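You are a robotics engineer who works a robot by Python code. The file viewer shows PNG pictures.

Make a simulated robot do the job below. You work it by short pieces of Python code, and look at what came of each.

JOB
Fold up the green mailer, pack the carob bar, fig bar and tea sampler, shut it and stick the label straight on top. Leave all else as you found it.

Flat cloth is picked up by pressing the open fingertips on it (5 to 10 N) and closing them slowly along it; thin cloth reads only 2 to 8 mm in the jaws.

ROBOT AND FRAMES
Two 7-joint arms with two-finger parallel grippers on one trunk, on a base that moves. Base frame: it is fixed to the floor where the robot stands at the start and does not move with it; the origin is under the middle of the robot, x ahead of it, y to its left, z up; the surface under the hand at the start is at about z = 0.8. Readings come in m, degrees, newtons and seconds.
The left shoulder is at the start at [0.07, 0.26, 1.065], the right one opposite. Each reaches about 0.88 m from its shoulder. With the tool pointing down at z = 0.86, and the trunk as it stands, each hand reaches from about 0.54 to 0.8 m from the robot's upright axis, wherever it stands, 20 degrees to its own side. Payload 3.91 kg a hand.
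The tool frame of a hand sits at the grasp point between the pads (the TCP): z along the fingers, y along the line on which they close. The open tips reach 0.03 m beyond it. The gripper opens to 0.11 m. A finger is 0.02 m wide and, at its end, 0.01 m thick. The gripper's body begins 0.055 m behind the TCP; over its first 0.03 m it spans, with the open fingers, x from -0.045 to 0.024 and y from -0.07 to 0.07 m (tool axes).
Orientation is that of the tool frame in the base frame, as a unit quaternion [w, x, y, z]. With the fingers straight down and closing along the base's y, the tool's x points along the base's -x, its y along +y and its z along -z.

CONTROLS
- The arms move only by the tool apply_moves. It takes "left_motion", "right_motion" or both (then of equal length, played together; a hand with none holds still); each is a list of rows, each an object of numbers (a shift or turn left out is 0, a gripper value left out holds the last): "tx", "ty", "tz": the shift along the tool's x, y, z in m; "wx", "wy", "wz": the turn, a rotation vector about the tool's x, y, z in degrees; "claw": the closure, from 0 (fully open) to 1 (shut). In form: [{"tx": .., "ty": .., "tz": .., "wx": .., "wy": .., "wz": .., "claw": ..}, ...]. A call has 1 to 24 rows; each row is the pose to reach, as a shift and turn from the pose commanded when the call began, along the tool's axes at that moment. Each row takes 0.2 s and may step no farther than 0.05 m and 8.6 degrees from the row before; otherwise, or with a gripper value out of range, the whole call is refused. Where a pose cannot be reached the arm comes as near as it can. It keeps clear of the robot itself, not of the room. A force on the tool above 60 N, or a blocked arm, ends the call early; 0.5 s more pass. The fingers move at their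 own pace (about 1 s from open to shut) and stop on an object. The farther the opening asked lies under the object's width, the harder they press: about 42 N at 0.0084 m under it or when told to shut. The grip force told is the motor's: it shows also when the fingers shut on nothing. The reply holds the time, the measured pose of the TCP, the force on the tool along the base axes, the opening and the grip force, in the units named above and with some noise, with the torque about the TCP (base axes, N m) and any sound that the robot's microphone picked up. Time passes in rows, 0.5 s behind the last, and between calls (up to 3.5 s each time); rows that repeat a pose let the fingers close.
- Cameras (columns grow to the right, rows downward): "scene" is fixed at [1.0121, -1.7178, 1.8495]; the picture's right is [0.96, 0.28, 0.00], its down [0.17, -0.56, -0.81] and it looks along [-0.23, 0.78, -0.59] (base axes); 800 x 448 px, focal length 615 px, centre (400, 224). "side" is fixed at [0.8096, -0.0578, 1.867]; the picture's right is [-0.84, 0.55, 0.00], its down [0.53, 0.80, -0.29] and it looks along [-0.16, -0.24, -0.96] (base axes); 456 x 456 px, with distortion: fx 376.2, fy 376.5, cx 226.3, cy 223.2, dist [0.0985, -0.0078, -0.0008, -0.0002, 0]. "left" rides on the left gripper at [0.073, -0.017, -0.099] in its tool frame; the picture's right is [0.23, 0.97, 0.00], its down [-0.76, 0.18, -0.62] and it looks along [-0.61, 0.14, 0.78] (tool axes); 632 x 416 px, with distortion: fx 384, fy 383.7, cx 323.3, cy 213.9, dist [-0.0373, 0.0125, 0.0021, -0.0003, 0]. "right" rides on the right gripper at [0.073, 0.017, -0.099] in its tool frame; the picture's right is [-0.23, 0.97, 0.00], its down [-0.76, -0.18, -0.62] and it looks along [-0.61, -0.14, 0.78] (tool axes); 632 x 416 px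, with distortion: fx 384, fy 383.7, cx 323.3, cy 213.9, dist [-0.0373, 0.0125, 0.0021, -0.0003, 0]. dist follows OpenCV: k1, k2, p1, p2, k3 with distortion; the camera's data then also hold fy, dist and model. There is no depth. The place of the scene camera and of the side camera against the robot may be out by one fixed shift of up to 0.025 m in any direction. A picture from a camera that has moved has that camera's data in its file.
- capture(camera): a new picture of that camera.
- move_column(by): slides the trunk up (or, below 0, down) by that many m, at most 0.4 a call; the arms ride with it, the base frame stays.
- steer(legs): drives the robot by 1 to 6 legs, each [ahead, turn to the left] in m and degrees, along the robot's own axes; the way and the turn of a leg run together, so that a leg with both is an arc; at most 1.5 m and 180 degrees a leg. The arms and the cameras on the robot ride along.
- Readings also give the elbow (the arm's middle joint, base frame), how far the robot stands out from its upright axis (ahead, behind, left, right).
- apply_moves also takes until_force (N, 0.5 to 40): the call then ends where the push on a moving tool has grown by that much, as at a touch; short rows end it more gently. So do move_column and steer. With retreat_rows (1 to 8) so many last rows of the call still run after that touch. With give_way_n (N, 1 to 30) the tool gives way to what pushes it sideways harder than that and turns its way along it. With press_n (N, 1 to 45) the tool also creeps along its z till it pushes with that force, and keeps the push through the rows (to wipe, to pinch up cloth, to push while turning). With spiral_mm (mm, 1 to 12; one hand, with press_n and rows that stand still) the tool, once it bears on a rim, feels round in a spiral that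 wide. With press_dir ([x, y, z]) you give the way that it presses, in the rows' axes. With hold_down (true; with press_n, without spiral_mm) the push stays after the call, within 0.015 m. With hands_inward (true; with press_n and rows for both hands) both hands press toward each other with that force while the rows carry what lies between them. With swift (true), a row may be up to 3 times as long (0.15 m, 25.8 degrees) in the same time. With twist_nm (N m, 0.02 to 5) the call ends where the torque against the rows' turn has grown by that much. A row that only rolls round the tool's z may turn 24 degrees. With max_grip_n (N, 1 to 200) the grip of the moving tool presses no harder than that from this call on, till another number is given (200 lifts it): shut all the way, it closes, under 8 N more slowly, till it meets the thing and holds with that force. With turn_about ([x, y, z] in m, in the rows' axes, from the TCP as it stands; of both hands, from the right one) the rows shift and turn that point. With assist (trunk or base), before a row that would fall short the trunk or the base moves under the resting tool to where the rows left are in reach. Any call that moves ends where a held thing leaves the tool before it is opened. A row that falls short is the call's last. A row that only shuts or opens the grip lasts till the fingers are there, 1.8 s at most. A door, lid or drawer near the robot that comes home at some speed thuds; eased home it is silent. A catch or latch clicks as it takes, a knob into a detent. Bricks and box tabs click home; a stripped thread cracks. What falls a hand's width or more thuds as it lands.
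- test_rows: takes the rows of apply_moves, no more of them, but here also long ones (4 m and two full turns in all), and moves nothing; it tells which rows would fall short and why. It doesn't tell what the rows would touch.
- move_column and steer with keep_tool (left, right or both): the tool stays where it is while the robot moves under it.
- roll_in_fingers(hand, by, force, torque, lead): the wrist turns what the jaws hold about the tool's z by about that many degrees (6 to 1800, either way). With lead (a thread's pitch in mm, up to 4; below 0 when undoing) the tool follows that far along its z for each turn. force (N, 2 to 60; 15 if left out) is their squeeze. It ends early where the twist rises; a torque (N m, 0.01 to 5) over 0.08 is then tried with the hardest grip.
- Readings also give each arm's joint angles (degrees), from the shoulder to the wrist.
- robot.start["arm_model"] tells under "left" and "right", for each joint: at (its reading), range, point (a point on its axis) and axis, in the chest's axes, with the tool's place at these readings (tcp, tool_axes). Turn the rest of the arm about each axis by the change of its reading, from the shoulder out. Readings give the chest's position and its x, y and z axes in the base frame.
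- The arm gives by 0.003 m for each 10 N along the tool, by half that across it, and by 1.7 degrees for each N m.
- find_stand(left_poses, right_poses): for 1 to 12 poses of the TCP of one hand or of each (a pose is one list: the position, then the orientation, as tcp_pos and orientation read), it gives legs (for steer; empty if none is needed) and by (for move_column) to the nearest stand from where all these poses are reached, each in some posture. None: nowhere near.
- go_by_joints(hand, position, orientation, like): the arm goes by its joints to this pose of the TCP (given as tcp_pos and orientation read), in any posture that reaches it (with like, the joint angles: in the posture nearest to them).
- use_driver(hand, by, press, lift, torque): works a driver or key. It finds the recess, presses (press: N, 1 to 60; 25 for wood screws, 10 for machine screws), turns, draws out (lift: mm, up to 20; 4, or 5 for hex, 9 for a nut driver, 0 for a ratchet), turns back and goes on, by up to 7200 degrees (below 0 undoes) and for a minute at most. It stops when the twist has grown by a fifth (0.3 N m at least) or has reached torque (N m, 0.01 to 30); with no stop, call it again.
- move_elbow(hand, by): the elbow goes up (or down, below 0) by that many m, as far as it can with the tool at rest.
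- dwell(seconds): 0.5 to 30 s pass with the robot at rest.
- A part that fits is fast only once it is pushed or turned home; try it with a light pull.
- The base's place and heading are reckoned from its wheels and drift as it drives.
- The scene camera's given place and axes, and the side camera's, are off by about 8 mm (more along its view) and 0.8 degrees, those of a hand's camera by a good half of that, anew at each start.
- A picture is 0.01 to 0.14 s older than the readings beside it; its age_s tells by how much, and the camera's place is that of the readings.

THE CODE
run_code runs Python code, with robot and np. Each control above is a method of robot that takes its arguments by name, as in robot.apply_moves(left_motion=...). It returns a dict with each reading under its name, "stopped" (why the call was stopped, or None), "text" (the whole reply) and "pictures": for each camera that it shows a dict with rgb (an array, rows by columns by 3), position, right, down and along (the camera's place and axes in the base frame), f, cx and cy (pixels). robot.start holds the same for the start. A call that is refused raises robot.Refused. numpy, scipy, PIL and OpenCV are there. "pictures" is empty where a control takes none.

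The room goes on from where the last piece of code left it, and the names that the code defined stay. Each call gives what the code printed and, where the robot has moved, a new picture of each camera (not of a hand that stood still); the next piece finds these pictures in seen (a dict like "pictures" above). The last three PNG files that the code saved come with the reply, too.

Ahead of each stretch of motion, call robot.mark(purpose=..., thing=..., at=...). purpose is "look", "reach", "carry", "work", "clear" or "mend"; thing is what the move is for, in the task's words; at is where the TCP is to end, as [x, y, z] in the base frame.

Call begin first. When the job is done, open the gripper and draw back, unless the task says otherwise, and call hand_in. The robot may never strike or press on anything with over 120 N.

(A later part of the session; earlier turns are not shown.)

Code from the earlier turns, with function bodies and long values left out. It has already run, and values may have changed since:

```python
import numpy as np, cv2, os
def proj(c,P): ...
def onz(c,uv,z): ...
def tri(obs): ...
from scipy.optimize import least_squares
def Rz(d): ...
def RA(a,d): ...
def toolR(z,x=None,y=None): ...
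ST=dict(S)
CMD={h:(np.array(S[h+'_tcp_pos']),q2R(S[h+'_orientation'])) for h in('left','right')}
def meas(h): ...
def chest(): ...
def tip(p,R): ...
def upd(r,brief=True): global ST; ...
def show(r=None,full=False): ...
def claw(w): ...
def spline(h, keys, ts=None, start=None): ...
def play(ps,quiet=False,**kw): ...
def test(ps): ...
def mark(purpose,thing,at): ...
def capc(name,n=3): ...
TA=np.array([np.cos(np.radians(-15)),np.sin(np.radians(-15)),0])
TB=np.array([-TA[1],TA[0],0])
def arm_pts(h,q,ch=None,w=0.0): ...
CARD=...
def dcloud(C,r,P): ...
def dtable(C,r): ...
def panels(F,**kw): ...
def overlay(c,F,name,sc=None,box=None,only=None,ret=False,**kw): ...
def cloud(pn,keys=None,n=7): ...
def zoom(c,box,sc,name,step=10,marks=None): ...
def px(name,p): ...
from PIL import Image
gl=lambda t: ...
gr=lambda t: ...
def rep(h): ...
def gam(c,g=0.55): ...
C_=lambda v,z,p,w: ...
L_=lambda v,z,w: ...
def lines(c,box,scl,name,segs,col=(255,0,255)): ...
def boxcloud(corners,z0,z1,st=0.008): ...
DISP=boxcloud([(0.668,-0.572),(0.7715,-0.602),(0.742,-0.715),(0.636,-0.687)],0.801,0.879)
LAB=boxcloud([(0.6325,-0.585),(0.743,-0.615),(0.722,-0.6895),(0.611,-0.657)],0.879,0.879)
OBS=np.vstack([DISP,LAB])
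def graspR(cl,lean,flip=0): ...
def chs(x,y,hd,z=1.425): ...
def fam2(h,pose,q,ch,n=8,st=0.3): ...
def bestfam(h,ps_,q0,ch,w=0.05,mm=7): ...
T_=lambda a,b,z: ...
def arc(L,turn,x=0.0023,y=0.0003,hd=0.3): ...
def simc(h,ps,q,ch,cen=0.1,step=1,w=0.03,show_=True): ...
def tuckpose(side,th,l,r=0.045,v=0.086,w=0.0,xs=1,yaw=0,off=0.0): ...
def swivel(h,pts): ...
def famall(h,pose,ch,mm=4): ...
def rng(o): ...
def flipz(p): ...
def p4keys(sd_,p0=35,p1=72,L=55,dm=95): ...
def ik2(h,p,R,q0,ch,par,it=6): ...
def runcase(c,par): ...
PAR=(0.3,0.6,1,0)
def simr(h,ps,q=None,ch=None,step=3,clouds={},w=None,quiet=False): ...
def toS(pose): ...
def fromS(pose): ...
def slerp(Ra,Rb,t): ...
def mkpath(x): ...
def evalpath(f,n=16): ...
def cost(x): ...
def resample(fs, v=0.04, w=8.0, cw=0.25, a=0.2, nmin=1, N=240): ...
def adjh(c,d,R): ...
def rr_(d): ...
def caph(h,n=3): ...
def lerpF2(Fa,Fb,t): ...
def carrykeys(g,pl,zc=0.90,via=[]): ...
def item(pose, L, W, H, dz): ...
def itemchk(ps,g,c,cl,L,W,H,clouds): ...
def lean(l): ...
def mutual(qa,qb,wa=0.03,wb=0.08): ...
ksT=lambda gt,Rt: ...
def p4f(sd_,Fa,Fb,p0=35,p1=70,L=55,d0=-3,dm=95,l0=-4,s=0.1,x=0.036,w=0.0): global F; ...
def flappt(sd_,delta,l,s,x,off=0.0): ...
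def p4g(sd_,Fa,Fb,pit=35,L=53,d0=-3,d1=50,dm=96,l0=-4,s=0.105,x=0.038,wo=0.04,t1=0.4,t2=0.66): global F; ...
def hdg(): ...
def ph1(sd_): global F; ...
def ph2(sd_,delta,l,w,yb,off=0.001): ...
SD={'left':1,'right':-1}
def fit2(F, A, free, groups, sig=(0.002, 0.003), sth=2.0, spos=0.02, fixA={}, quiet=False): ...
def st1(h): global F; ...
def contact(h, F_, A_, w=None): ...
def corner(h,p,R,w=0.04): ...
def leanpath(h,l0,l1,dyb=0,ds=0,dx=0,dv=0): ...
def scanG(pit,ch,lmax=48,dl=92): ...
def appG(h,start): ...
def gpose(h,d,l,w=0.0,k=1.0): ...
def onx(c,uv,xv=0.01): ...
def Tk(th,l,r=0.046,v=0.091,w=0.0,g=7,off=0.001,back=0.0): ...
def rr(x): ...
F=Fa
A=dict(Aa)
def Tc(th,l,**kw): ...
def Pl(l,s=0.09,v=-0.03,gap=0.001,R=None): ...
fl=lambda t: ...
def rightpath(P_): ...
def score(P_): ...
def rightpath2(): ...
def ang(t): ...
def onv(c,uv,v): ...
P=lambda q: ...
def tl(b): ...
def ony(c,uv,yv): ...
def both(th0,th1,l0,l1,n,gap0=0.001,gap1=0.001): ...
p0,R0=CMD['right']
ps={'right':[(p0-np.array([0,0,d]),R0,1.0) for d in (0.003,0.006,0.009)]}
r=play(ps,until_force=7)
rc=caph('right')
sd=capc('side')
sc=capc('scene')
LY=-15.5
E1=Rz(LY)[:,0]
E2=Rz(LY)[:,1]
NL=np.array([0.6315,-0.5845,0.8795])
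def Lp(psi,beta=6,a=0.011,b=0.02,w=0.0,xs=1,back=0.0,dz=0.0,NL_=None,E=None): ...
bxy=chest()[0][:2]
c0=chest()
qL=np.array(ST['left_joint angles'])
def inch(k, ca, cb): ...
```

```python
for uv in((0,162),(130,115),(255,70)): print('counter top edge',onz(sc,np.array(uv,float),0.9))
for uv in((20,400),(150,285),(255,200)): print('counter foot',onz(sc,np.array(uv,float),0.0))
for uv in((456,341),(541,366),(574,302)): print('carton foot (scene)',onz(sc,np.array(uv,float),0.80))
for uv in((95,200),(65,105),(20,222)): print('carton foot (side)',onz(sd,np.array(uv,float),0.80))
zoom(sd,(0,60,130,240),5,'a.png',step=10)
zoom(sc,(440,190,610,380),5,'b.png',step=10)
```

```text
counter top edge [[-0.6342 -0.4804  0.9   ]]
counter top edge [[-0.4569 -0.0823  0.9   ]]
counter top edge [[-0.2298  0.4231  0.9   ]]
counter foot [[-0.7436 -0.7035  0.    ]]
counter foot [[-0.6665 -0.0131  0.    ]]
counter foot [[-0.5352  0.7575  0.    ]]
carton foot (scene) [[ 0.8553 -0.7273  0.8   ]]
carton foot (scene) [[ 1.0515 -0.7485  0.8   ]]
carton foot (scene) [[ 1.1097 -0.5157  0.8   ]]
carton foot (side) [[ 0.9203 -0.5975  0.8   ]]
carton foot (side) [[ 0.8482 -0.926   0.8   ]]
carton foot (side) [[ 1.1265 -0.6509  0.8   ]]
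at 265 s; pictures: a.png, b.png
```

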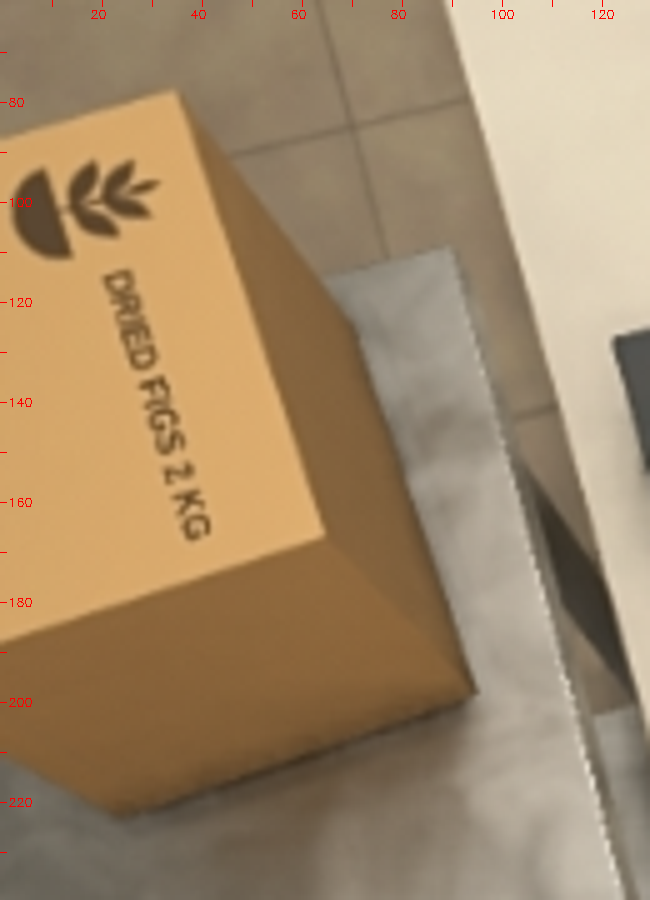

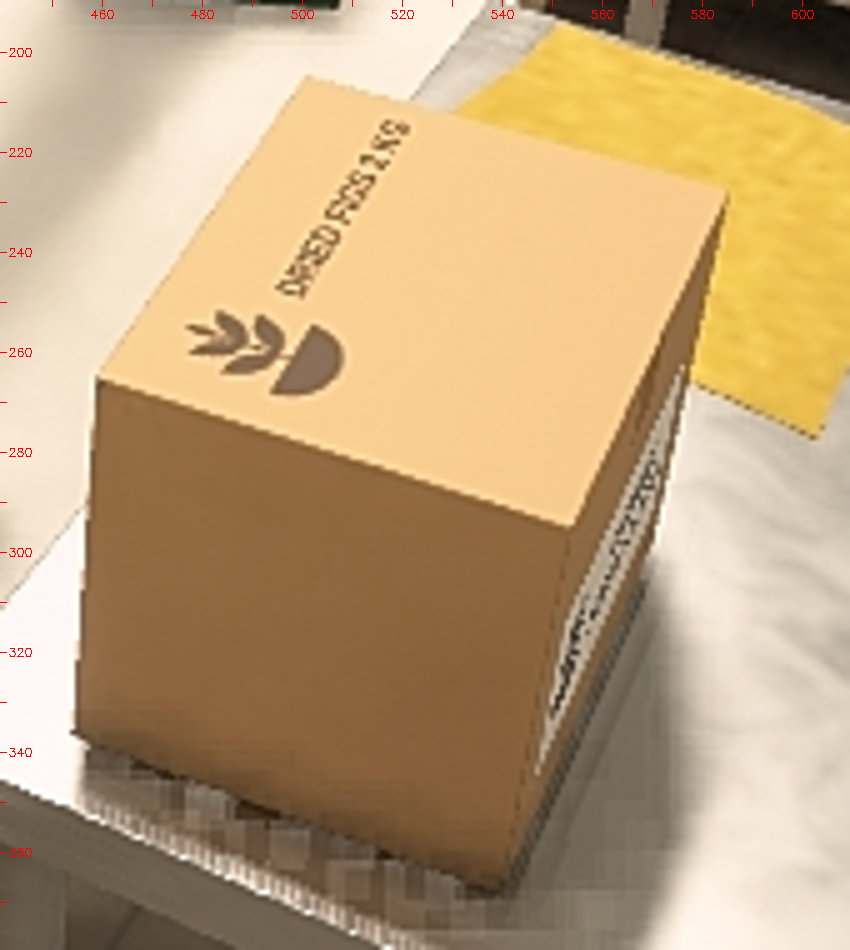

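```python
cT,e_=tri([(sc,(501,205)),(sd,(65,167))]);print('carton corner',cT,e_)
CART=np.array([[cT[0],cT[1],0]+a*TA-b*TB+np.array([0,0,z]) for a in np.linspace(0,0.2,8) for b in np.linspace(0,0.28,10) for z in np.linspace(0.85,cT[2],8)])
A.update(lid=91+90-A['back'],tuck=88)
BOXC=cloud(panels(F,**A),['lid','front','back','sL','sR'])
HD1,ZC1=-45,1.25
c0=chest();c1=chs(c0[0][0],c0[0][1],HD1,ZC1);PSI=55
pre=Lp(PSI,back=0.08,dz=0.05,w=0.03);gL=inch(pre,c1,c0);print('left goal tip',gL[0]+0.03*gL[1][:,2])
pL,RL=CMD['left']
kL=(pL+np.array([0.0,-0.01,0.09]),slerp(RL,gL[1],0.22),claw(0.02))
fl=spline('left',[kL,gL])
def rpose(ch,x,y,z,pit,toe):
    p_=np.radians(pit);R=ch[1]@Rz(toe)@toolR([np.cos(p_),0,-np.sin(p_)],x=[-np.sin(p_),0,-np.cos(p_)])
    return tip(ch[0]+ch[1]@np.array([x,y,z]),R)+(1.0,)
for prk in((0.52,-0.30,-0.115,55,30),(0.55,-0.27,-0.115,45,35)):
    gR=rpose(c0,*prk);pR,RR=CMD['right']
    kR=(pR+np.array([0.0,-0.02,0.08]),slerp(RR,gR[1],0.1),1.0)
    fr=spline('right',[kR,gR])
    ps=resample({'left':fl,'right':fr},v=0.042,w=8.0);print(len(ps['left']))
    ql=simr('left',ps['left'],step=4,clouds={'box':BOXC});qr=simr('right',ps['right'],step=4,clouds={'box':BOXC});print(min(mutual(ql,qr,0.03,0.0)))
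    for hd,zc in((0,1.426),(-15,1.426),(-30,1.426),(-45,1.426),(-45,1.34),(-45,1.25)):
        ch_=chs(c0[0][0],c0[0][1],hd,zc);s_=''
        for h,q in(('left',ql[-1]),('right',qr[-1])):
            C,r_=arm_pts(h,q,ch_,w=0.03);s_+=' | %s card %.3f table %.3f disp %.3f cart %.3f xmin %.2f'%(h,dcloud(C,r_,CARD),dtable(C,r_),dcloud(C,r_,OBS),dcloud(C,r_,CART),C[:,0].min())
        print(hd,zc,s_)
simr('left',[spline('left',[Lp(PSI,w=0.03)],start=pre)(t) for t in np.linspace(0,1,5)],q=ql[-1],ch=c1,step=2,clouds={'disp':DISP})
```

```text
carton corner [ 0.9072 -0.5603  1.0806] [np.float64(0.06249993140191941), np.float64(0.02978801942154925)]
left goal tip [0.8568 0.     1.11  ]
16
   left 0 [  45.   29. -107.   50.   19.   64.   63.] 0.0000 [0.46 0.43 1.18] card 0.587 table 0.072 box 0.031
   left 4 [  62.   44. -120.   94.   19.   18.   41.] 0.0000 [0.45 0.52 1.28] card 0.565 table 0.159 box 0.114
   left 8 [  62.   41. -114.  111.   24.  -20.   13.] 0.0000 [0.47 0.51 1.27] card 0.534 table 0.225 box 0.164
   left 12 [  54.   21. -106.  104.   47.  -42.  -28.] 0.0000 [0.52 0.4  1.2 ] card 0.457 table 0.248 box 0.172
   left 15 [  50.    7. -104.   87.   58.  -40.  -45.] 0.0000 [0.53 0.31 1.18] card 0.393 table 0.231 box 0.167
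left min {'card': 0.393, 'table': 0.072, 'box': 0.031, 'err': 0.0}
   right 0 [  74.    6. -119.   74.  -46.  -14.  121.] 0.0000 [ 0.71 -0.22  1.31] card 0.274 table 0.085 box 0.010
   right 4 [  85.   18. -110.   99.  -57.  -19.  131.] 0.0000 [ 0.74 -0.29  1.38] card 0.298 table 0.211 box 0.136
   right 8 [  98.   33. -105.  118.  -63.  -16.  138.] 0.0000 [ 0.72 -0.39  1.47] card 0.319 table 0.338 box 0.261
   right 12 [ 113.   52. -101.  128.  -65.   -6.  135.] 0.0000 [ 0.65 -0.5   1.52] card 0.339 table 0.455 box 0.391
   right 15 [ 120.   62. -100.  127.  -66.    0.  128.] 0.0000 [ 0.6  -0.56  1.52] card 0.347 table 0.508 box 0.459
right min {'card': 0.274, 'table': 0.085, 'box': 0.01, 'err': 0.0}
0.137
0 1.426  | left card 0.323 table 0.231 disp 0.507 cart 0.436 xmin 0.44 | right card 0.326 table 0.509 disp 0.489 cart 0.336 xmin 0.39
-15 1.426  | left card 0.226 table 0.231 disp 0.378 cart 0.297 xmin 0.51 | right card 0.297 table 0.509 disp 0.440 cart 0.341 xmin 0.27
-30 1.426  | left card 0.126 table 0.231 disp 0.263 cart 0.232 xmin 0.56 | right card 0.262 table 0.509 disp 0.441 cart 0.420 xmin 0.16
-45 1.426  | left card 0.030 table 0.231 disp 0.214 cart 0.293 xmin 0.52 | right card 0.242 table 0.509 disp 0.485 cart 0.533 xmin -0.00
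-45 1.34  | left card 0.027 table 0.145 disp 0.135 cart 0.289 xmin 0.52 | right card 0.157 table 0.423 disp 0.410 cart 0.501 xmin -0.00
-45 1.25  | left card 0.066 table 0.055 disp 0.068 cart 0.289 xmin 0.52 | right card 0.068 table 0.333 disp 0.338 cart 0.482 xmin -0.00
16
   left 0 [  45.   29. -107.   50.   19.   64.   63.] 0.0000 [0.46 0.43 1.18] card 0.587 table 0.072 box 0.031
   left 4 [  62.   44. -120.   94.   19.   18.   41.] 0.0000 [0.45 0.52 1.28] card 0.565 table 0.159 box 0.114
   left 8 [  62.   41. -114.  111.   24.  -20.   13.] 0.0000 [0.47 0.51 1.27] card 0.534 table 0.225 box 0.164
   left 12 [  54.   21. -106.  104.   47.  -42.  -28.] 0.0000 [0.52 0.4  1.2 ] card 0.457 table 0.248 box 0.172
   left 15 [  50.    7. -104.   87.   58.  -40.  -45.] 0.0000 [0.53 0.31 1.18] card 0.393 table 0.231 box 0.167
left min {'card': 0.393, 'table': 0.072, 'box': 0.031, 'err': 0.0}
   right 0 [  74.    6. -119.   74.  -46.  -14.  121.] 0.0000 [ 0.71 -0.22  1.31] card 0.274 table 0.084 box 0.010
   right 4 [  84.   19. -110.   99.  -55.  -21.  129.] 0.0000 [ 0.73 -0.3   1.38] card 0.296 table 0.207 box 0.133
   right 8 [  96.   34. -104.  118.  -59.  -20.  133.] 0.0000 [ 0.72 -0.4   1.45] card 0.318 table 0.333 box 0.256
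   right 12 [107.  54. -98. 127. -58. -12. 126.] 0.0000 [ 0.65 -0.51  1.49] card 0.335 table 0.452 box 0.383
   right 15 [111.  64. -95. 126. -56.  -6. 120.] 0.0000 [ 0.6  -0.56  1.49] card 0.333 table 0.507 box 0.448
right min {'card': 0.274, 'table': 0.084, 'box': 0.01, 'err': 0.0}
0.137
0 1.426  | left card 0.323 table 0.231 disp 0.507 cart 0.436 xmin 0.44 | right card 0.317 table 0.508 disp 0.480 cart 0.343 xmin 0.39
-15 1.426  | left card 0.226 table 0.231 disp 0.378 cart 0.297 xmin 0.51 | right card 0.281 table 0.508 disp 0.445 cart 0.321 xmin 0.28
-30 1.426  | left card 0.126 table 0.231 disp 0.263 cart 0.232 xmin 0.56 | right card 0.262 table 0.508 disp 0.434 cart 0.389 xmin 0.16
-45 1.426  | left card 0.030 table 0.231 disp 0.214 cart 0.293 xmin 0.52 | right card 0.242 table 0.508 disp 0.467 cart 0.495 xmin -0.00
-45 1.34  | left card 0.027 table 0.145 disp 0.135 cart 0.289 xmin 0.52 | right card 0.157 table 0.422 disp 0.389 cart 0.461 xmin -0.00
-45 1.25  | left card 0.066 table 0.055 disp 0.068 cart 0.289 xmin 0.52 | right card 0.069 table 0.332 disp 0.312 cart 0.440 xmin -0.00
   left 0 [  49.    8. -103.   87.   57.  -40.  -46.] 0.0000 [ 0.69 -0.09  1.  ] card 0.065 table 0.055 disp 0.079
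   left 2 [  48.    3. -100.   74.   49.  -34.  -37.] 0.0000 [ 0.66 -0.1   0.99] card 0.069 table 0.038 disp 0.043
   left 4 [ 47.  -3. -97.  57.  43. -25. -29.] 0.0000 [ 0.63 -0.13  0.99] card 0.053 table 0.011 disp 0.020
left min {'card': 0.053, 'table': 0.011, 'disp': 0.02, 'err': 0.0}
at 265 s; pictures: none, as the robot has not moved
```

```python
PSI=60
pre=Lp(PSI+2,back=0.08,dz=0.05,w=0.03,a=0.02);gL=inch(pre,c1,c0)
kL=(pL+np.array([0.0,-0.01,0.09]),slerp(RL,gL[1],0.22),claw(0.02))
fl=spline('left',[kL,gL])
gR=rpose(c0,0.55,-0.27,-0.125,45,35);kR=(pR+np.array([0.0,-0.02,0.08]),slerp(RR,gR[1],0.1),1.0)
fr=spline('right',[kR,gR])
ps=resample({'left':fl,'right':fr},v=0.042,w=8.0)
ql=simr('left',ps['left'],quiet=True,clouds={'box':BOXC});qr=simr('right',ps['right'],quiet=True,clouds={'box':BOXC});print(min(mutual(ql,qr,0.03,0.0)))
ok=True
for hd,zc in((-30,1.426),(-45,1.426),(-45,1.38),(-45,1.34),(-45,1.25)):
    ch_=chs(c0[0][0],c0[0][1],hd,zc);s_=''
    for h,q in(('left',ql[-1]),('right',qr[-1])):
        C,r_=arm_pts(h,q,ch_,w=0.03);s_+=' | %s card %.3f table %.3f disp %.3f cart %.3f'%(h,dcloud(C,r_,CARD),dtable(C,r_),dcloud(C,r_,OBS),dcloud(C,r_,CART));ok&=dcloud(C,r_,CARD)>0.05
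    print(hd,zc,s_)
t_=test(ps)
if ok and 'every row' in t_['text']:
    mark('reach','label',Lp(PSI)[0])
    r=play(ps)
    sd=capc('side');sc=capc('scene');overlay(gam(sd),F,'a.png',**A);zoom(gam(sc,0.7),(445,110,520,195),11,'b.png',step=10)
```

```text
left min {'card': 0.439, 'table': 0.072, 'box': 0.032, 'err': 0.0}
right min {'card': 0.274, 'table': 0.085, 'box': 0.011, 'err': 0.0}
0.137
-30 1.426  | left card 0.169 table 0.240 disp 0.268 cart 0.221 | right card 0.252 table 0.498 disp 0.424 cart 0.383
-45 1.426  | left card 0.067 table 0.240 disp 0.212 cart 0.272 | right card 0.232 table 0.498 disp 0.458 cart 0.490
-45 1.38  | left card 0.061 table 0.194 disp 0.168 cart 0.269 | right card 0.186 table 0.452 disp 0.416 cart 0.471
-45 1.34  | left card 0.071 table 0.154 disp 0.132 cart 0.269 | right card 0.147 table 0.412 disp 0.380 cart 0.458
-45 1.25  | left card 0.101 table 0.064 disp 0.064 cart 0.269 | right card 0.059 table 0.322 disp 0.304 cart 0.439
every row is in reach
t 268.7 stopped: None
left joints allow a turn about the tool's z of: [160.0, -250.0] | right joints allow a turn about the tool's z of: [50.0, -290.0]
left tip [0.8671 0.0154 1.1113] err [0.5 0.1 2.2] 0.2 F [0.9, -0.5, -0.7] T [0.02, -0.03, 0.0] open 0.0296 0.0 q [59, 12, -114, 88, 53, -37, -30] elb [0.5517, 0.3431, 1.2218]
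right tip [ 0.8303 -0.1941  1.299 ] err [-1.  -2.8 -1.8] 0.3 F [0.8, -0.1, -1.0] T [0.01, 0.04, -0.01] open 0.0003 0.0 q [117, 64, -106, 127, -50, -7, 118] elb [0.5948, -0.5633, 1.5056]
at 269 s; pictures: scene, right, left, side, a.png, b.png
```

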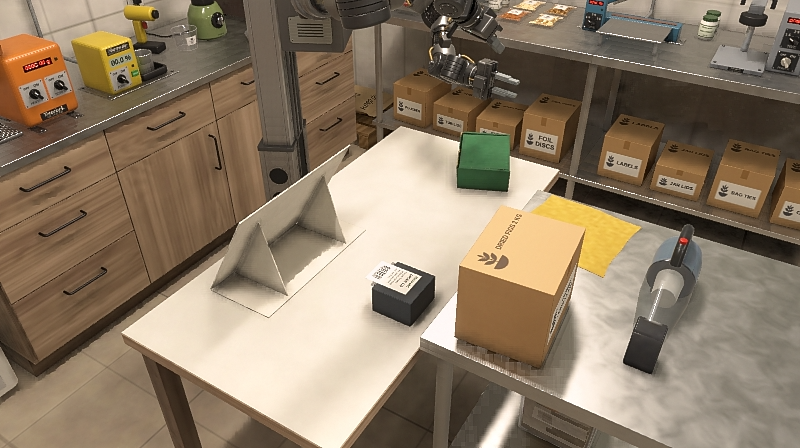

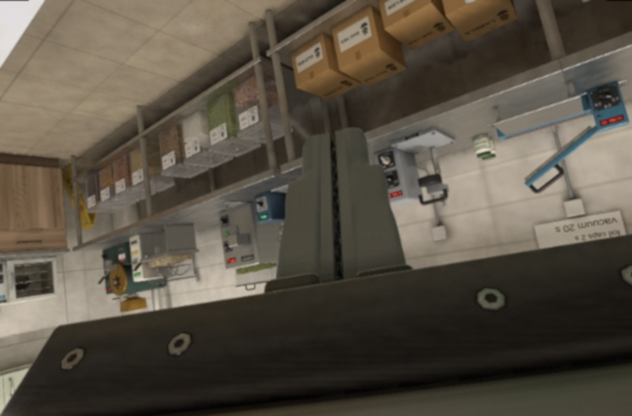

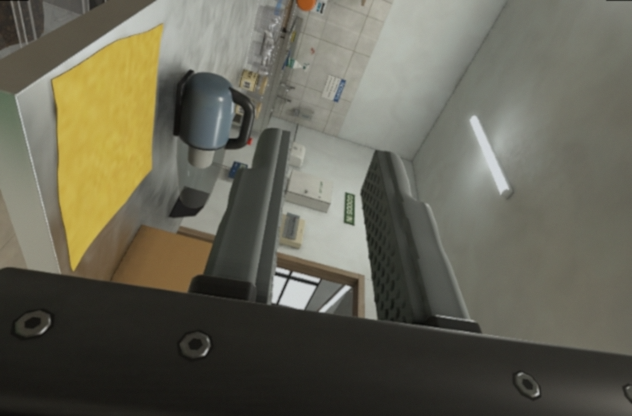

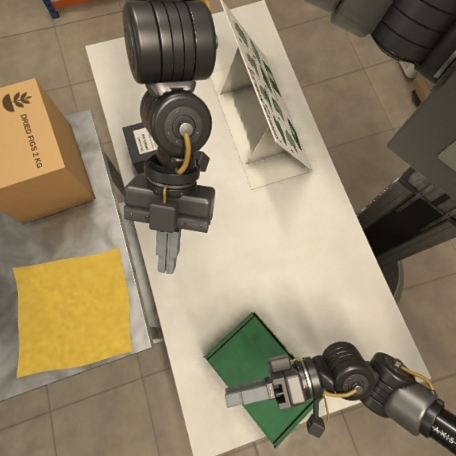

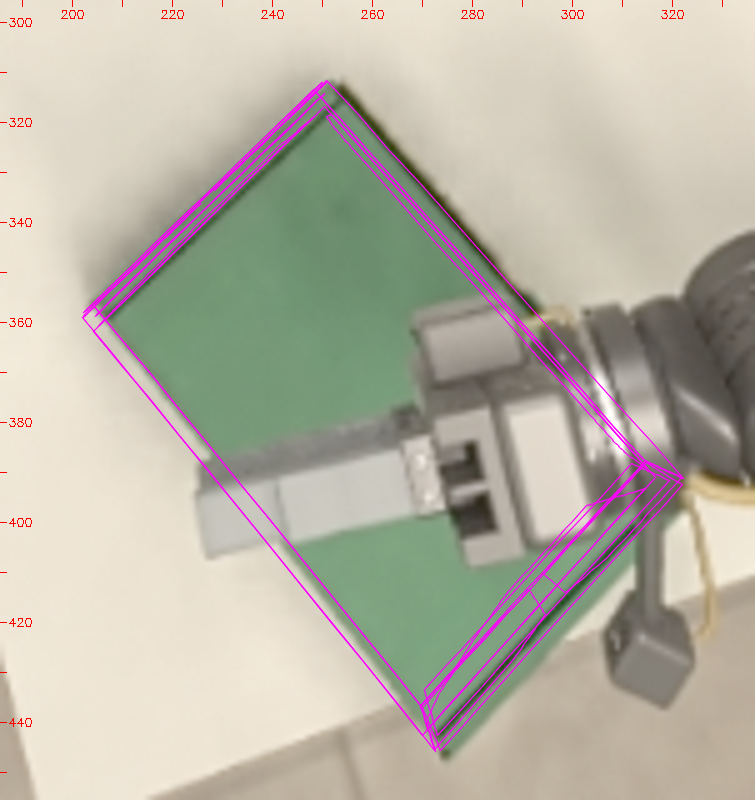

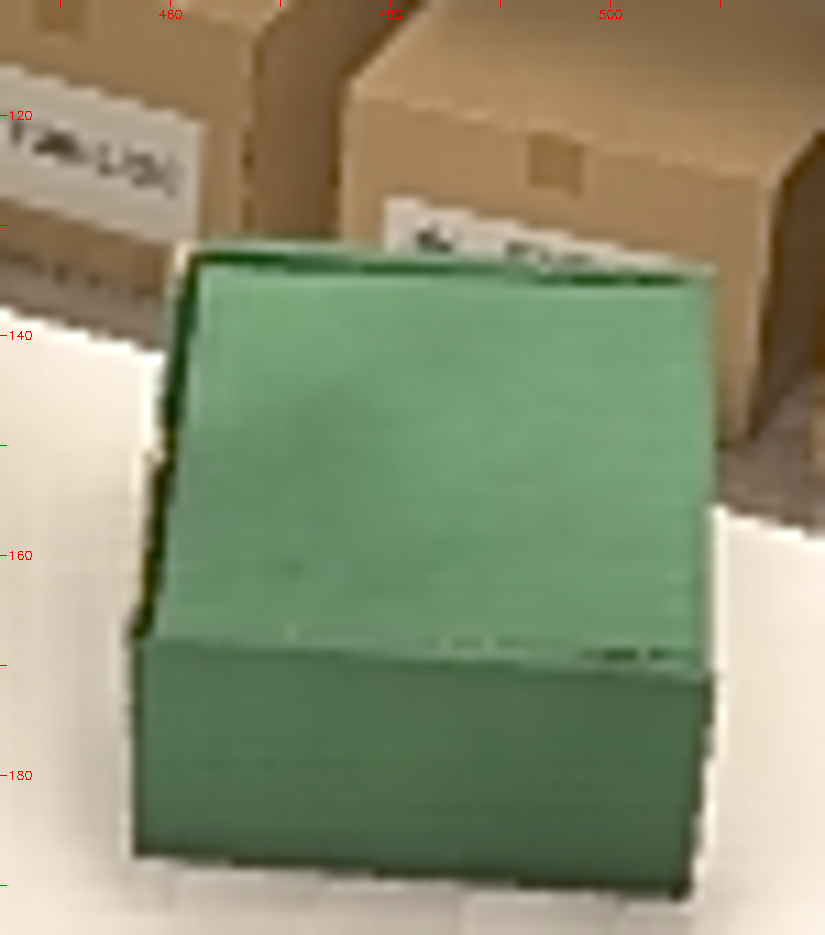

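```python
def ride(ca,cb):
    for h in SD: CMD[h]=inch(CMD[h],ca,cb)[:2]
mark('reach','label',pre[0])
ca=chest();r=upd(robot.steer(legs=[[0,HD1-hdg()]]));ride(ca,chest());show(r);print(ST['robot x, y, heading'],chest()[0])
cb=chest();ch_=(np.r_[cb[0][:2],ZC1],cb[1]);ok=r['stopped'] is None
for zc in(1.40,1.36,1.32,1.25):
    ch_=(np.r_[cb[0][:2],zc],cb[1]);s_=''
    for h in SD:
        C,r_=arm_pts(h,np.array(ST[h+'_joint angles']),ch_,w=0.03);s_+=' | %s card %.3f table %.3f disp %.3f'%(h,dcloud(C,r_,CARD),dtable(C,r_),dcloud(C,r_,OBS));ok&=dcloud(C,r_,CARD)>0.04
    print(zc,s_)
if ok:
    r=upd(robot.move_column(by=ZC1-cb[0][2]));ride(cb,chest());show(r);print(chest()[0])
print((meas('left')[0]-pre[0]).round(4))
lc=caph('left');sd=capc('side');sc=capc('scene')
zoom(gam(lc,0.7),(0,0,632,416),2,'a.png',step=20)
```

```text
t 271.8 stopped: None
left tip [ 0.621  -0.5376  1.1088] err [ 0.8  0.2 -0. ] 0.4 F [-0.5, -0.9, 0.1] T [0.03, -0.03, -0.03] open 0.0296 0.1 q [58, 12, -114, 88, 52, -37, -30] elb [0.7275, -0.1007, 1.2171]
right tip [ 0.4255 -0.6211  1.2997] err [-1.4 -1.4 -0.9] 0.5 F [0.1, 0.3, 0.3] T [-0.03, -0.02, 0.01] open 0.0003 0.0 q [117, 64, -106, 127, -50, -8, 119] elb [-0.014, -0.6232, 1.5054]
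[0.2387, -0.0353, -46.1] [ 0.2389 -0.0361  1.4271]
1.4  | left card 0.056 table 0.214 disp 0.187 | right card 0.204 table 0.470 disp 0.438
1.36  | left card 0.059 table 0.174 disp 0.149 | right card 0.164 table 0.430 disp 0.403
1.32  | left card 0.074 table 0.134 disp 0.113 | right card 0.124 table 0.390 disp 0.368
1.25  | left card 0.095 table 0.064 disp 0.061 | right card 0.055 table 0.320 disp 0.311
t 274.6 stopped: None
left tip [ 0.6209 -0.5364  0.9332] err [0.8 0.7 2. ] 0.4 F [0.2, 0.0, -0.5] T [0.04, -0.01, 0.0] open 0.0296 0.1 q [58, 12, -113, 88, 52, -37, -30] elb [0.7292, -0.0962, 1.0383]
right tip [ 0.4259 -0.619   1.1233] err [-1.1  0.1  0.4] 0.4 F [-0.1, 0.0, -0.2] T [0.03, -0.01, 0.01] open 0.0003 0.1 q [117, 64, -106, 127, -50, -8, 119] elb [-0.0093, -0.6193, 1.3298]
[ 0.2383 -0.0357  1.2491]
[-0.0071 -0.0053 -0.0001]
at 275 s; pictures: scene, right, left, side, a.png
```

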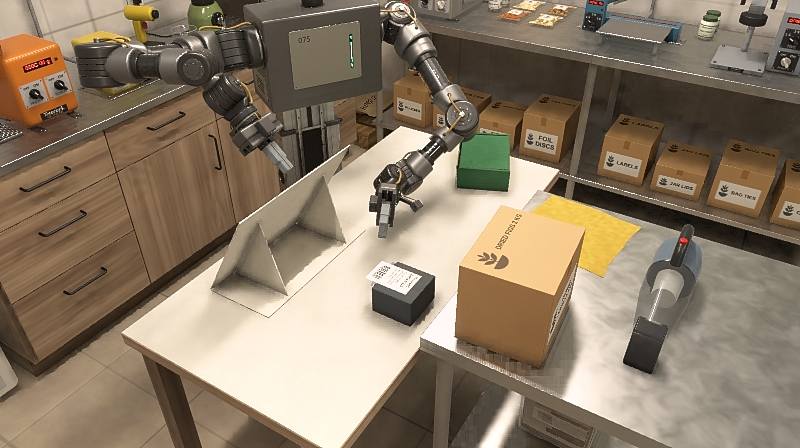

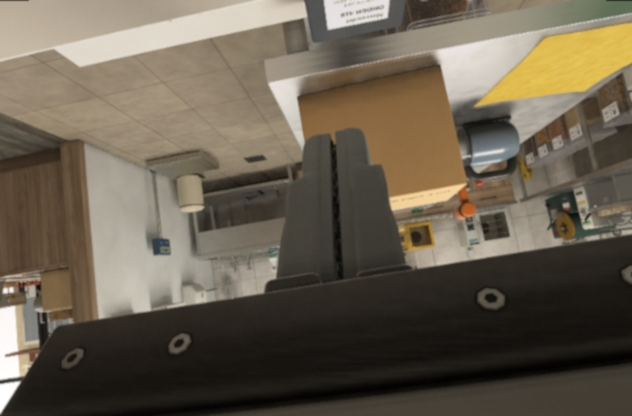

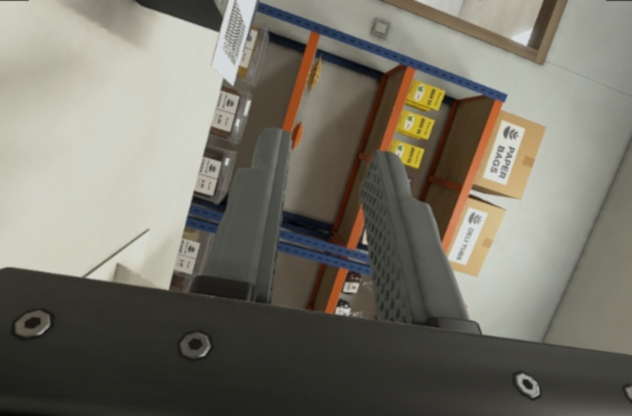

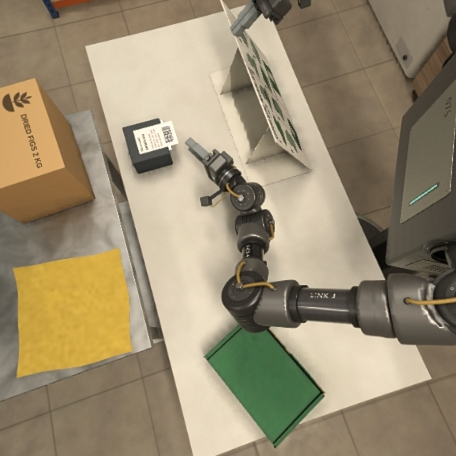

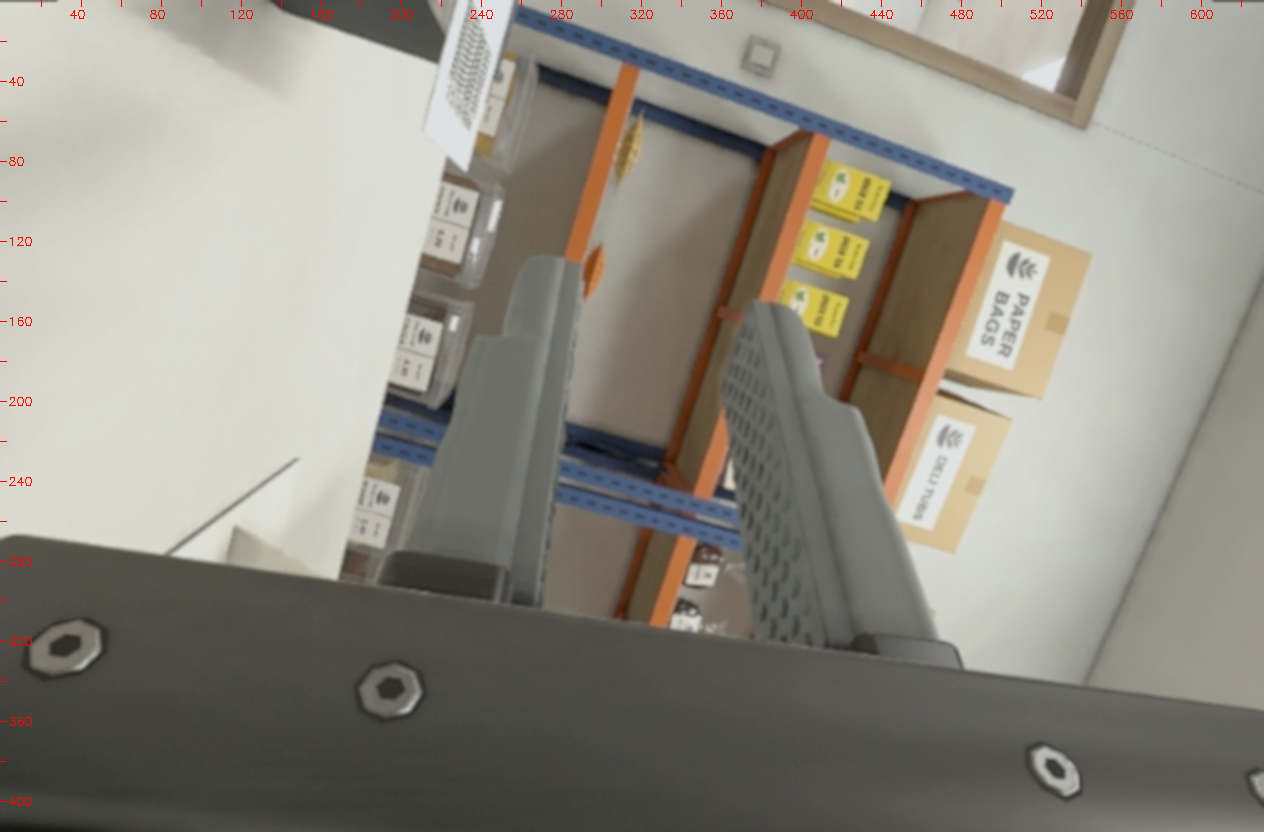

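```python
p,R=meas('left');w=ST['left_opening']
FT=np.array([p+R@np.array([x_,y_,0.03]) for y_ in(w/2+0.0105,) for x_ in(-0.01,0.01)]+[p+R@np.array([x_,-w/2-0.0105,0.03]) for x_ in(-0.01,0.01)])
LC=np.array([NL,NL-0.076*E2,NL-0.076*E2+0.113*E1,NL+0.113*E1])
def ov(c,box,sc_,name,pts,g=1.0,poly=None):
    a=zoom(gam(c,g),box,sc_,name,step=10)
    for q_ in (proj(c,pts)-np.array(box[:2])+0.5)*sc_: cv2.drawMarker(a,tuple(int(round(v)) for v in q_),(255,0,255),cv2.MARKER_CROSS,12,1)
    if poly is not None:
        uv=((proj(c,poly)-np.array(box[:2])+0.5)*sc_).round().astype(np.int32);cv2.polylines(a,[uv],True,(255,0,255),1,cv2.LINE_AA)
    Image.fromarray(a).save(name)
ov(sd,(125,110,225,180),12,'a.png',np.r_[FT,LC])
ov(sc,(355,205,435,300),10,'b.png',np.r_[FT,LC])
ov(lc,(170,0,290,110),8,'c.png',LC,0.8)
print(proj(sd,FT).round(1),proj(sc,FT).round(1),proj(lc,LC).round(1))
```

```text
[[189.1 137.6]
 [183.7 142.8]
 [192.7 146.2]
 [187.6 151.2]] [[379.9 222.7]
 [387.9 223.6]
 [378.6 238.2]
 [386.4 239.1]] [[ 223.1   73.5]
 [ 240.6   91.4]
 [ 291.   -87. ]
 [ 294.7 -187.4]]
at 275 s; pictures: a.png, b.png, c.png
```

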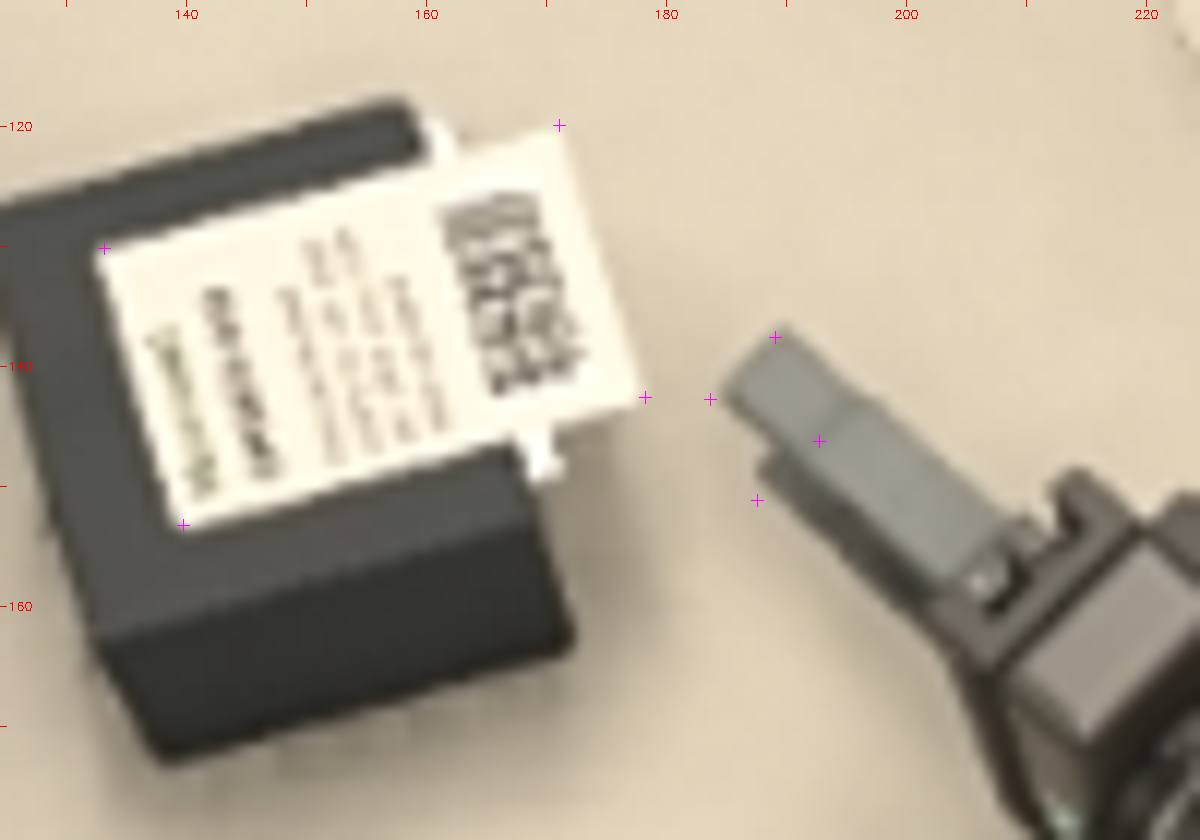

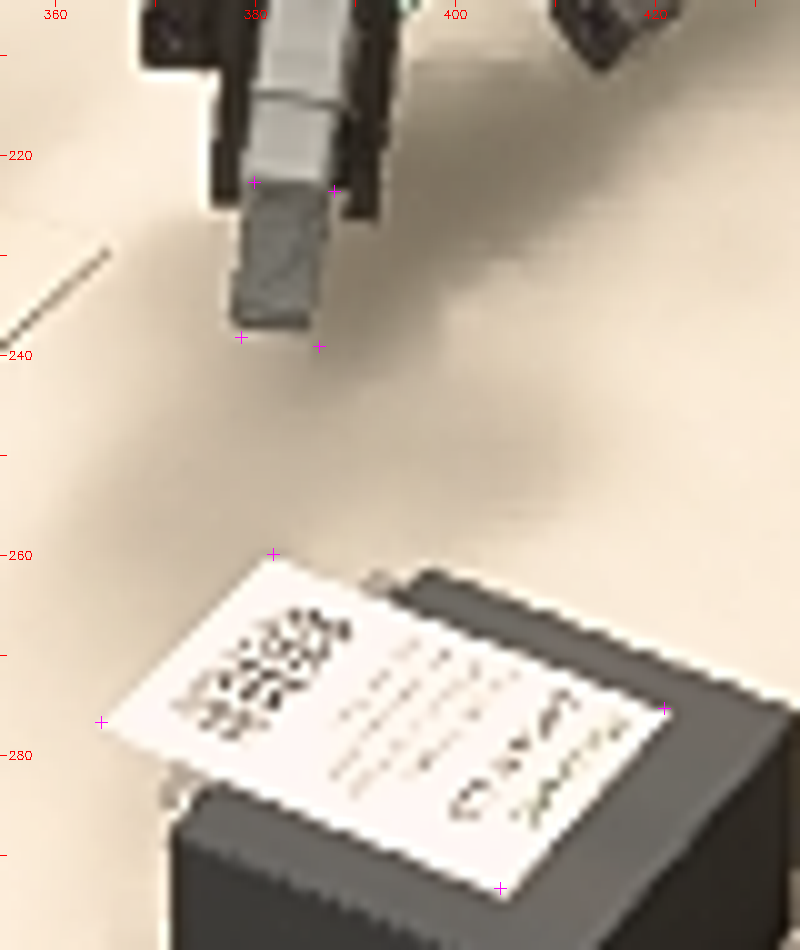

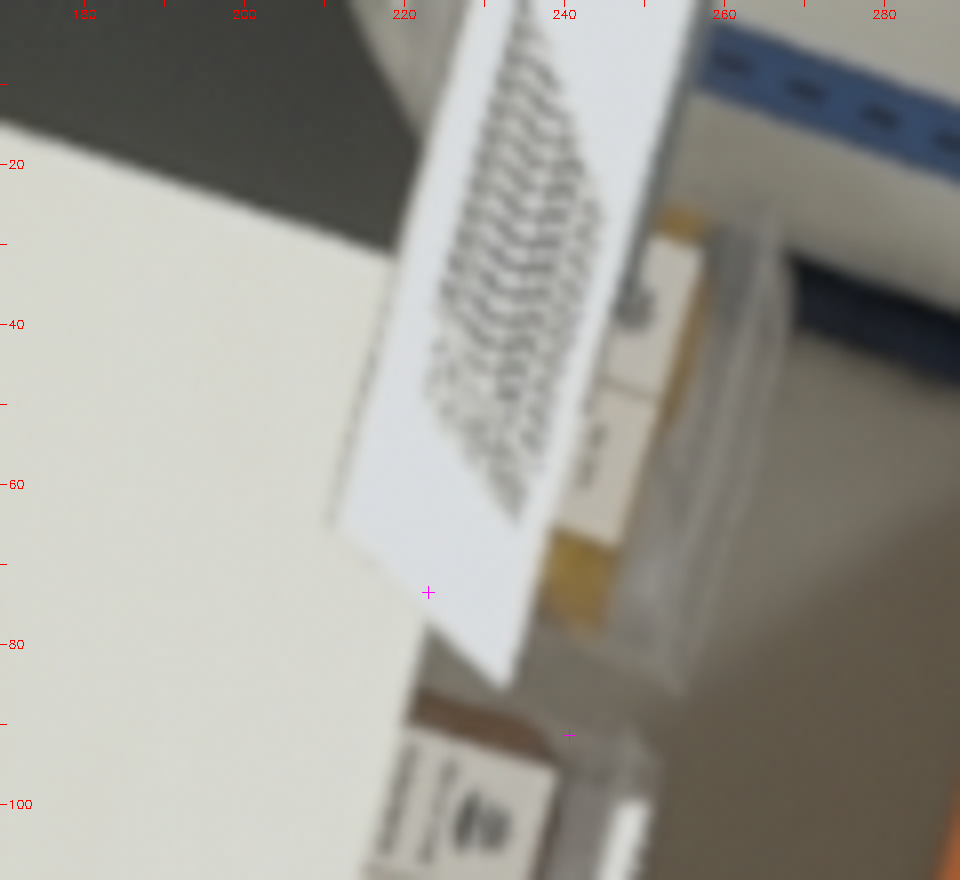

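```python
oL=[px('c.png',(330,525))[1],px('c.png',(505,688))[1]]
def rr(d):
    a=(proj(lc,LC[:2]+d)-np.array(oL)).ravel()/2.5
    b=(proj(sd,LC[:1]+d)-proj(sd,LC[:1]))[0]-np.array([-0.9,1.35]);c=(proj(sc,LC[:1]+d)-proj(sc,LC[:1]))[0]-np.array([1.3,1.5])
    return np.r_[a,b/0.5,c/0.5]
s=least_squares(rr,np.zeros(3),x_scale=0.001);print(s.x.round(4),rr(s.x).round(1),'along e1,e2',s.x@E1,s.x@E2)
NL2=NL+s.x
print('bar near edge from the label end',(onz(sd,px('a.png',(562,465))[1],0.876)[0]-NL)@E1,(onz(sd,px('a.png',(456,140))[1],0.876)[0]-NL)@E1)
g=Lp(PSI,beta=8,a=0.0095,b=0.02,w=0.024,NL_=NL2)
k1=Lp(PSI,beta=8,a=0.0095,b=0.02,w=0.028,NL_=NL2,back=0.034,dz=0.0)
f=spline('left',[k1,g]);ps=resample({'left':f},v=0.02,w=5)
simr('left',ps['left'],step=1,clouds={'disp':DISP+s.x})
for k in ps['left']:
    t_=k[0]+0.03*k[1][:,2]-NL2;print(np.array([t_@E1,t_@E2,t_[2]]).round(4),'body bottom above table',round(min((k[0]+k[1]@np.array([x_,-0.07,z_]))[2] for x_ in(-0.024,0.024) for z_ in(-0.055,-0.085))-(0.801+s.x[2]),4))
```

```text
[ 0.0026  0.0006 -0.0055] [ 0.6 -0.4  0.2 -0.2  0.9  0.4 -0.4  0.5] along e1,e2 0.00236402619116036 0.0012913530898649866
bar near edge from the label end 0.023575989049175756 0.024854039380920234
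   left 0 [  56.   11. -112.   85.   51.  -35.  -30.] 0.0000 [ 0.72 -0.09  1.03] card 0.090 table 0.050 disp 0.064
   left 1 [  54.    9. -111.   80.   50.  -33.  -28.] 0.0000 [ 0.71 -0.1   1.02] card 0.086 table 0.033 disp 0.054
   left 2 [  52.    7. -109.   74.   49.  -31.  -26.] 0.0000 [ 0.69 -0.1   1.01] card 0.082 table 0.017 disp 0.046
   left 3 [  52.    5. -107.   68.   46.  -29.  -23.] 0.0000 [ 0.68 -0.11  1.01] card 0.084 table 0.008 disp 0.037
   left 4 [  52.    2. -106.   62.   43.  -27.  -20.] 0.0000 [ 0.67 -0.12  1.01] card 0.079 table 0.007 disp 0.027
   left 5 [  52.    1. -104.   59.   41.  -25.  -19.] 0.0000 [ 0.66 -0.13  1.01] card 0.076 table 0.006 disp 0.021
left min {'card': 0.076, 'table': 0.006, 'disp': 0.021, 'err': 0.0}
[-0.0246  0.0388  0.0459] body bottom above table 0.057
[-0.0207  0.0324  0.0272] body bottom above table 0.0387
[-0.0147  0.0225  0.0108] body bottom above table 0.0228
[-0.0062  0.0073  0.002 ] body bottom above table 0.0142
[ 0.0037 -0.0099  0.0003] body bottom above table 0.0125
[ 0.0095 -0.02    0.    ] body bottom above table 0.0122
at 275 s; pictures: none, as the robot has not moved
```

```python
g=Lp(PSI,beta=8,a=0.010,b=0.02,w=0.022,NL_=NL2)
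k1=Lp(PSI,beta=8,a=0.010,b=0.02,w=0.028,NL_=NL2,back=0.036,dz=0.001)
E_=meas('left')[0]-CMD['left'][0];print(E_)
sub=lambda k:(k[0]-E_,)+tuple(k[1:])
f=spline('left',[sub(k1),sub(g)]);ps=resample({'left':f},v=0.02,w=5)
mark('reach','label',g[0])
r=play(ps);rep('left')
lc=caph('left');sd=capc('side');sc=capc('scene')
LC2=LC+s.x
ov(lc,(200,0,460,260),4,'a.png',LC2,0.8,poly=None)
zoom(sd,(125,110,225,180),12,'b.png',step=10)
zoom(sc,(355,225,435,300),10,'c.png',step=10)
```

```text
[0.0008 0.0007 0.002 ]
t 276.8 stopped: None
left joints allow a turn about the tool's z of: [190.0, -190.0]
left tip [ 0.6387 -0.6043  0.8727] err [0.9 2.2 0.7] 0.3 F [0.1, 0.0, 0.3] T [0.04, 0.05, -0.02] open 0.0223 0.2 q [53, 0, -109, 58, 42, -27, -16] elb [0.6642, -0.1383, 1.013]
right tip [ 0.4252 -0.62    1.1231] err [-1.8 -1.   0.2] 0.4 F [-0.1, -0.4, 0.7] T [-0.02, 0.02, 0.0] open 0.0003 0.1 q [117, 64, -106, 127, -50, -8, 119] elb [-0.0093, -0.6193, 1.3298]
left tipbox [-0.2498 -0.6263  0.0697] F [ 0.1 -0.   0.3] w 0.0223 0.2
at 277 s; pictures: scene, left, side, a.png, b.png, c.png
```

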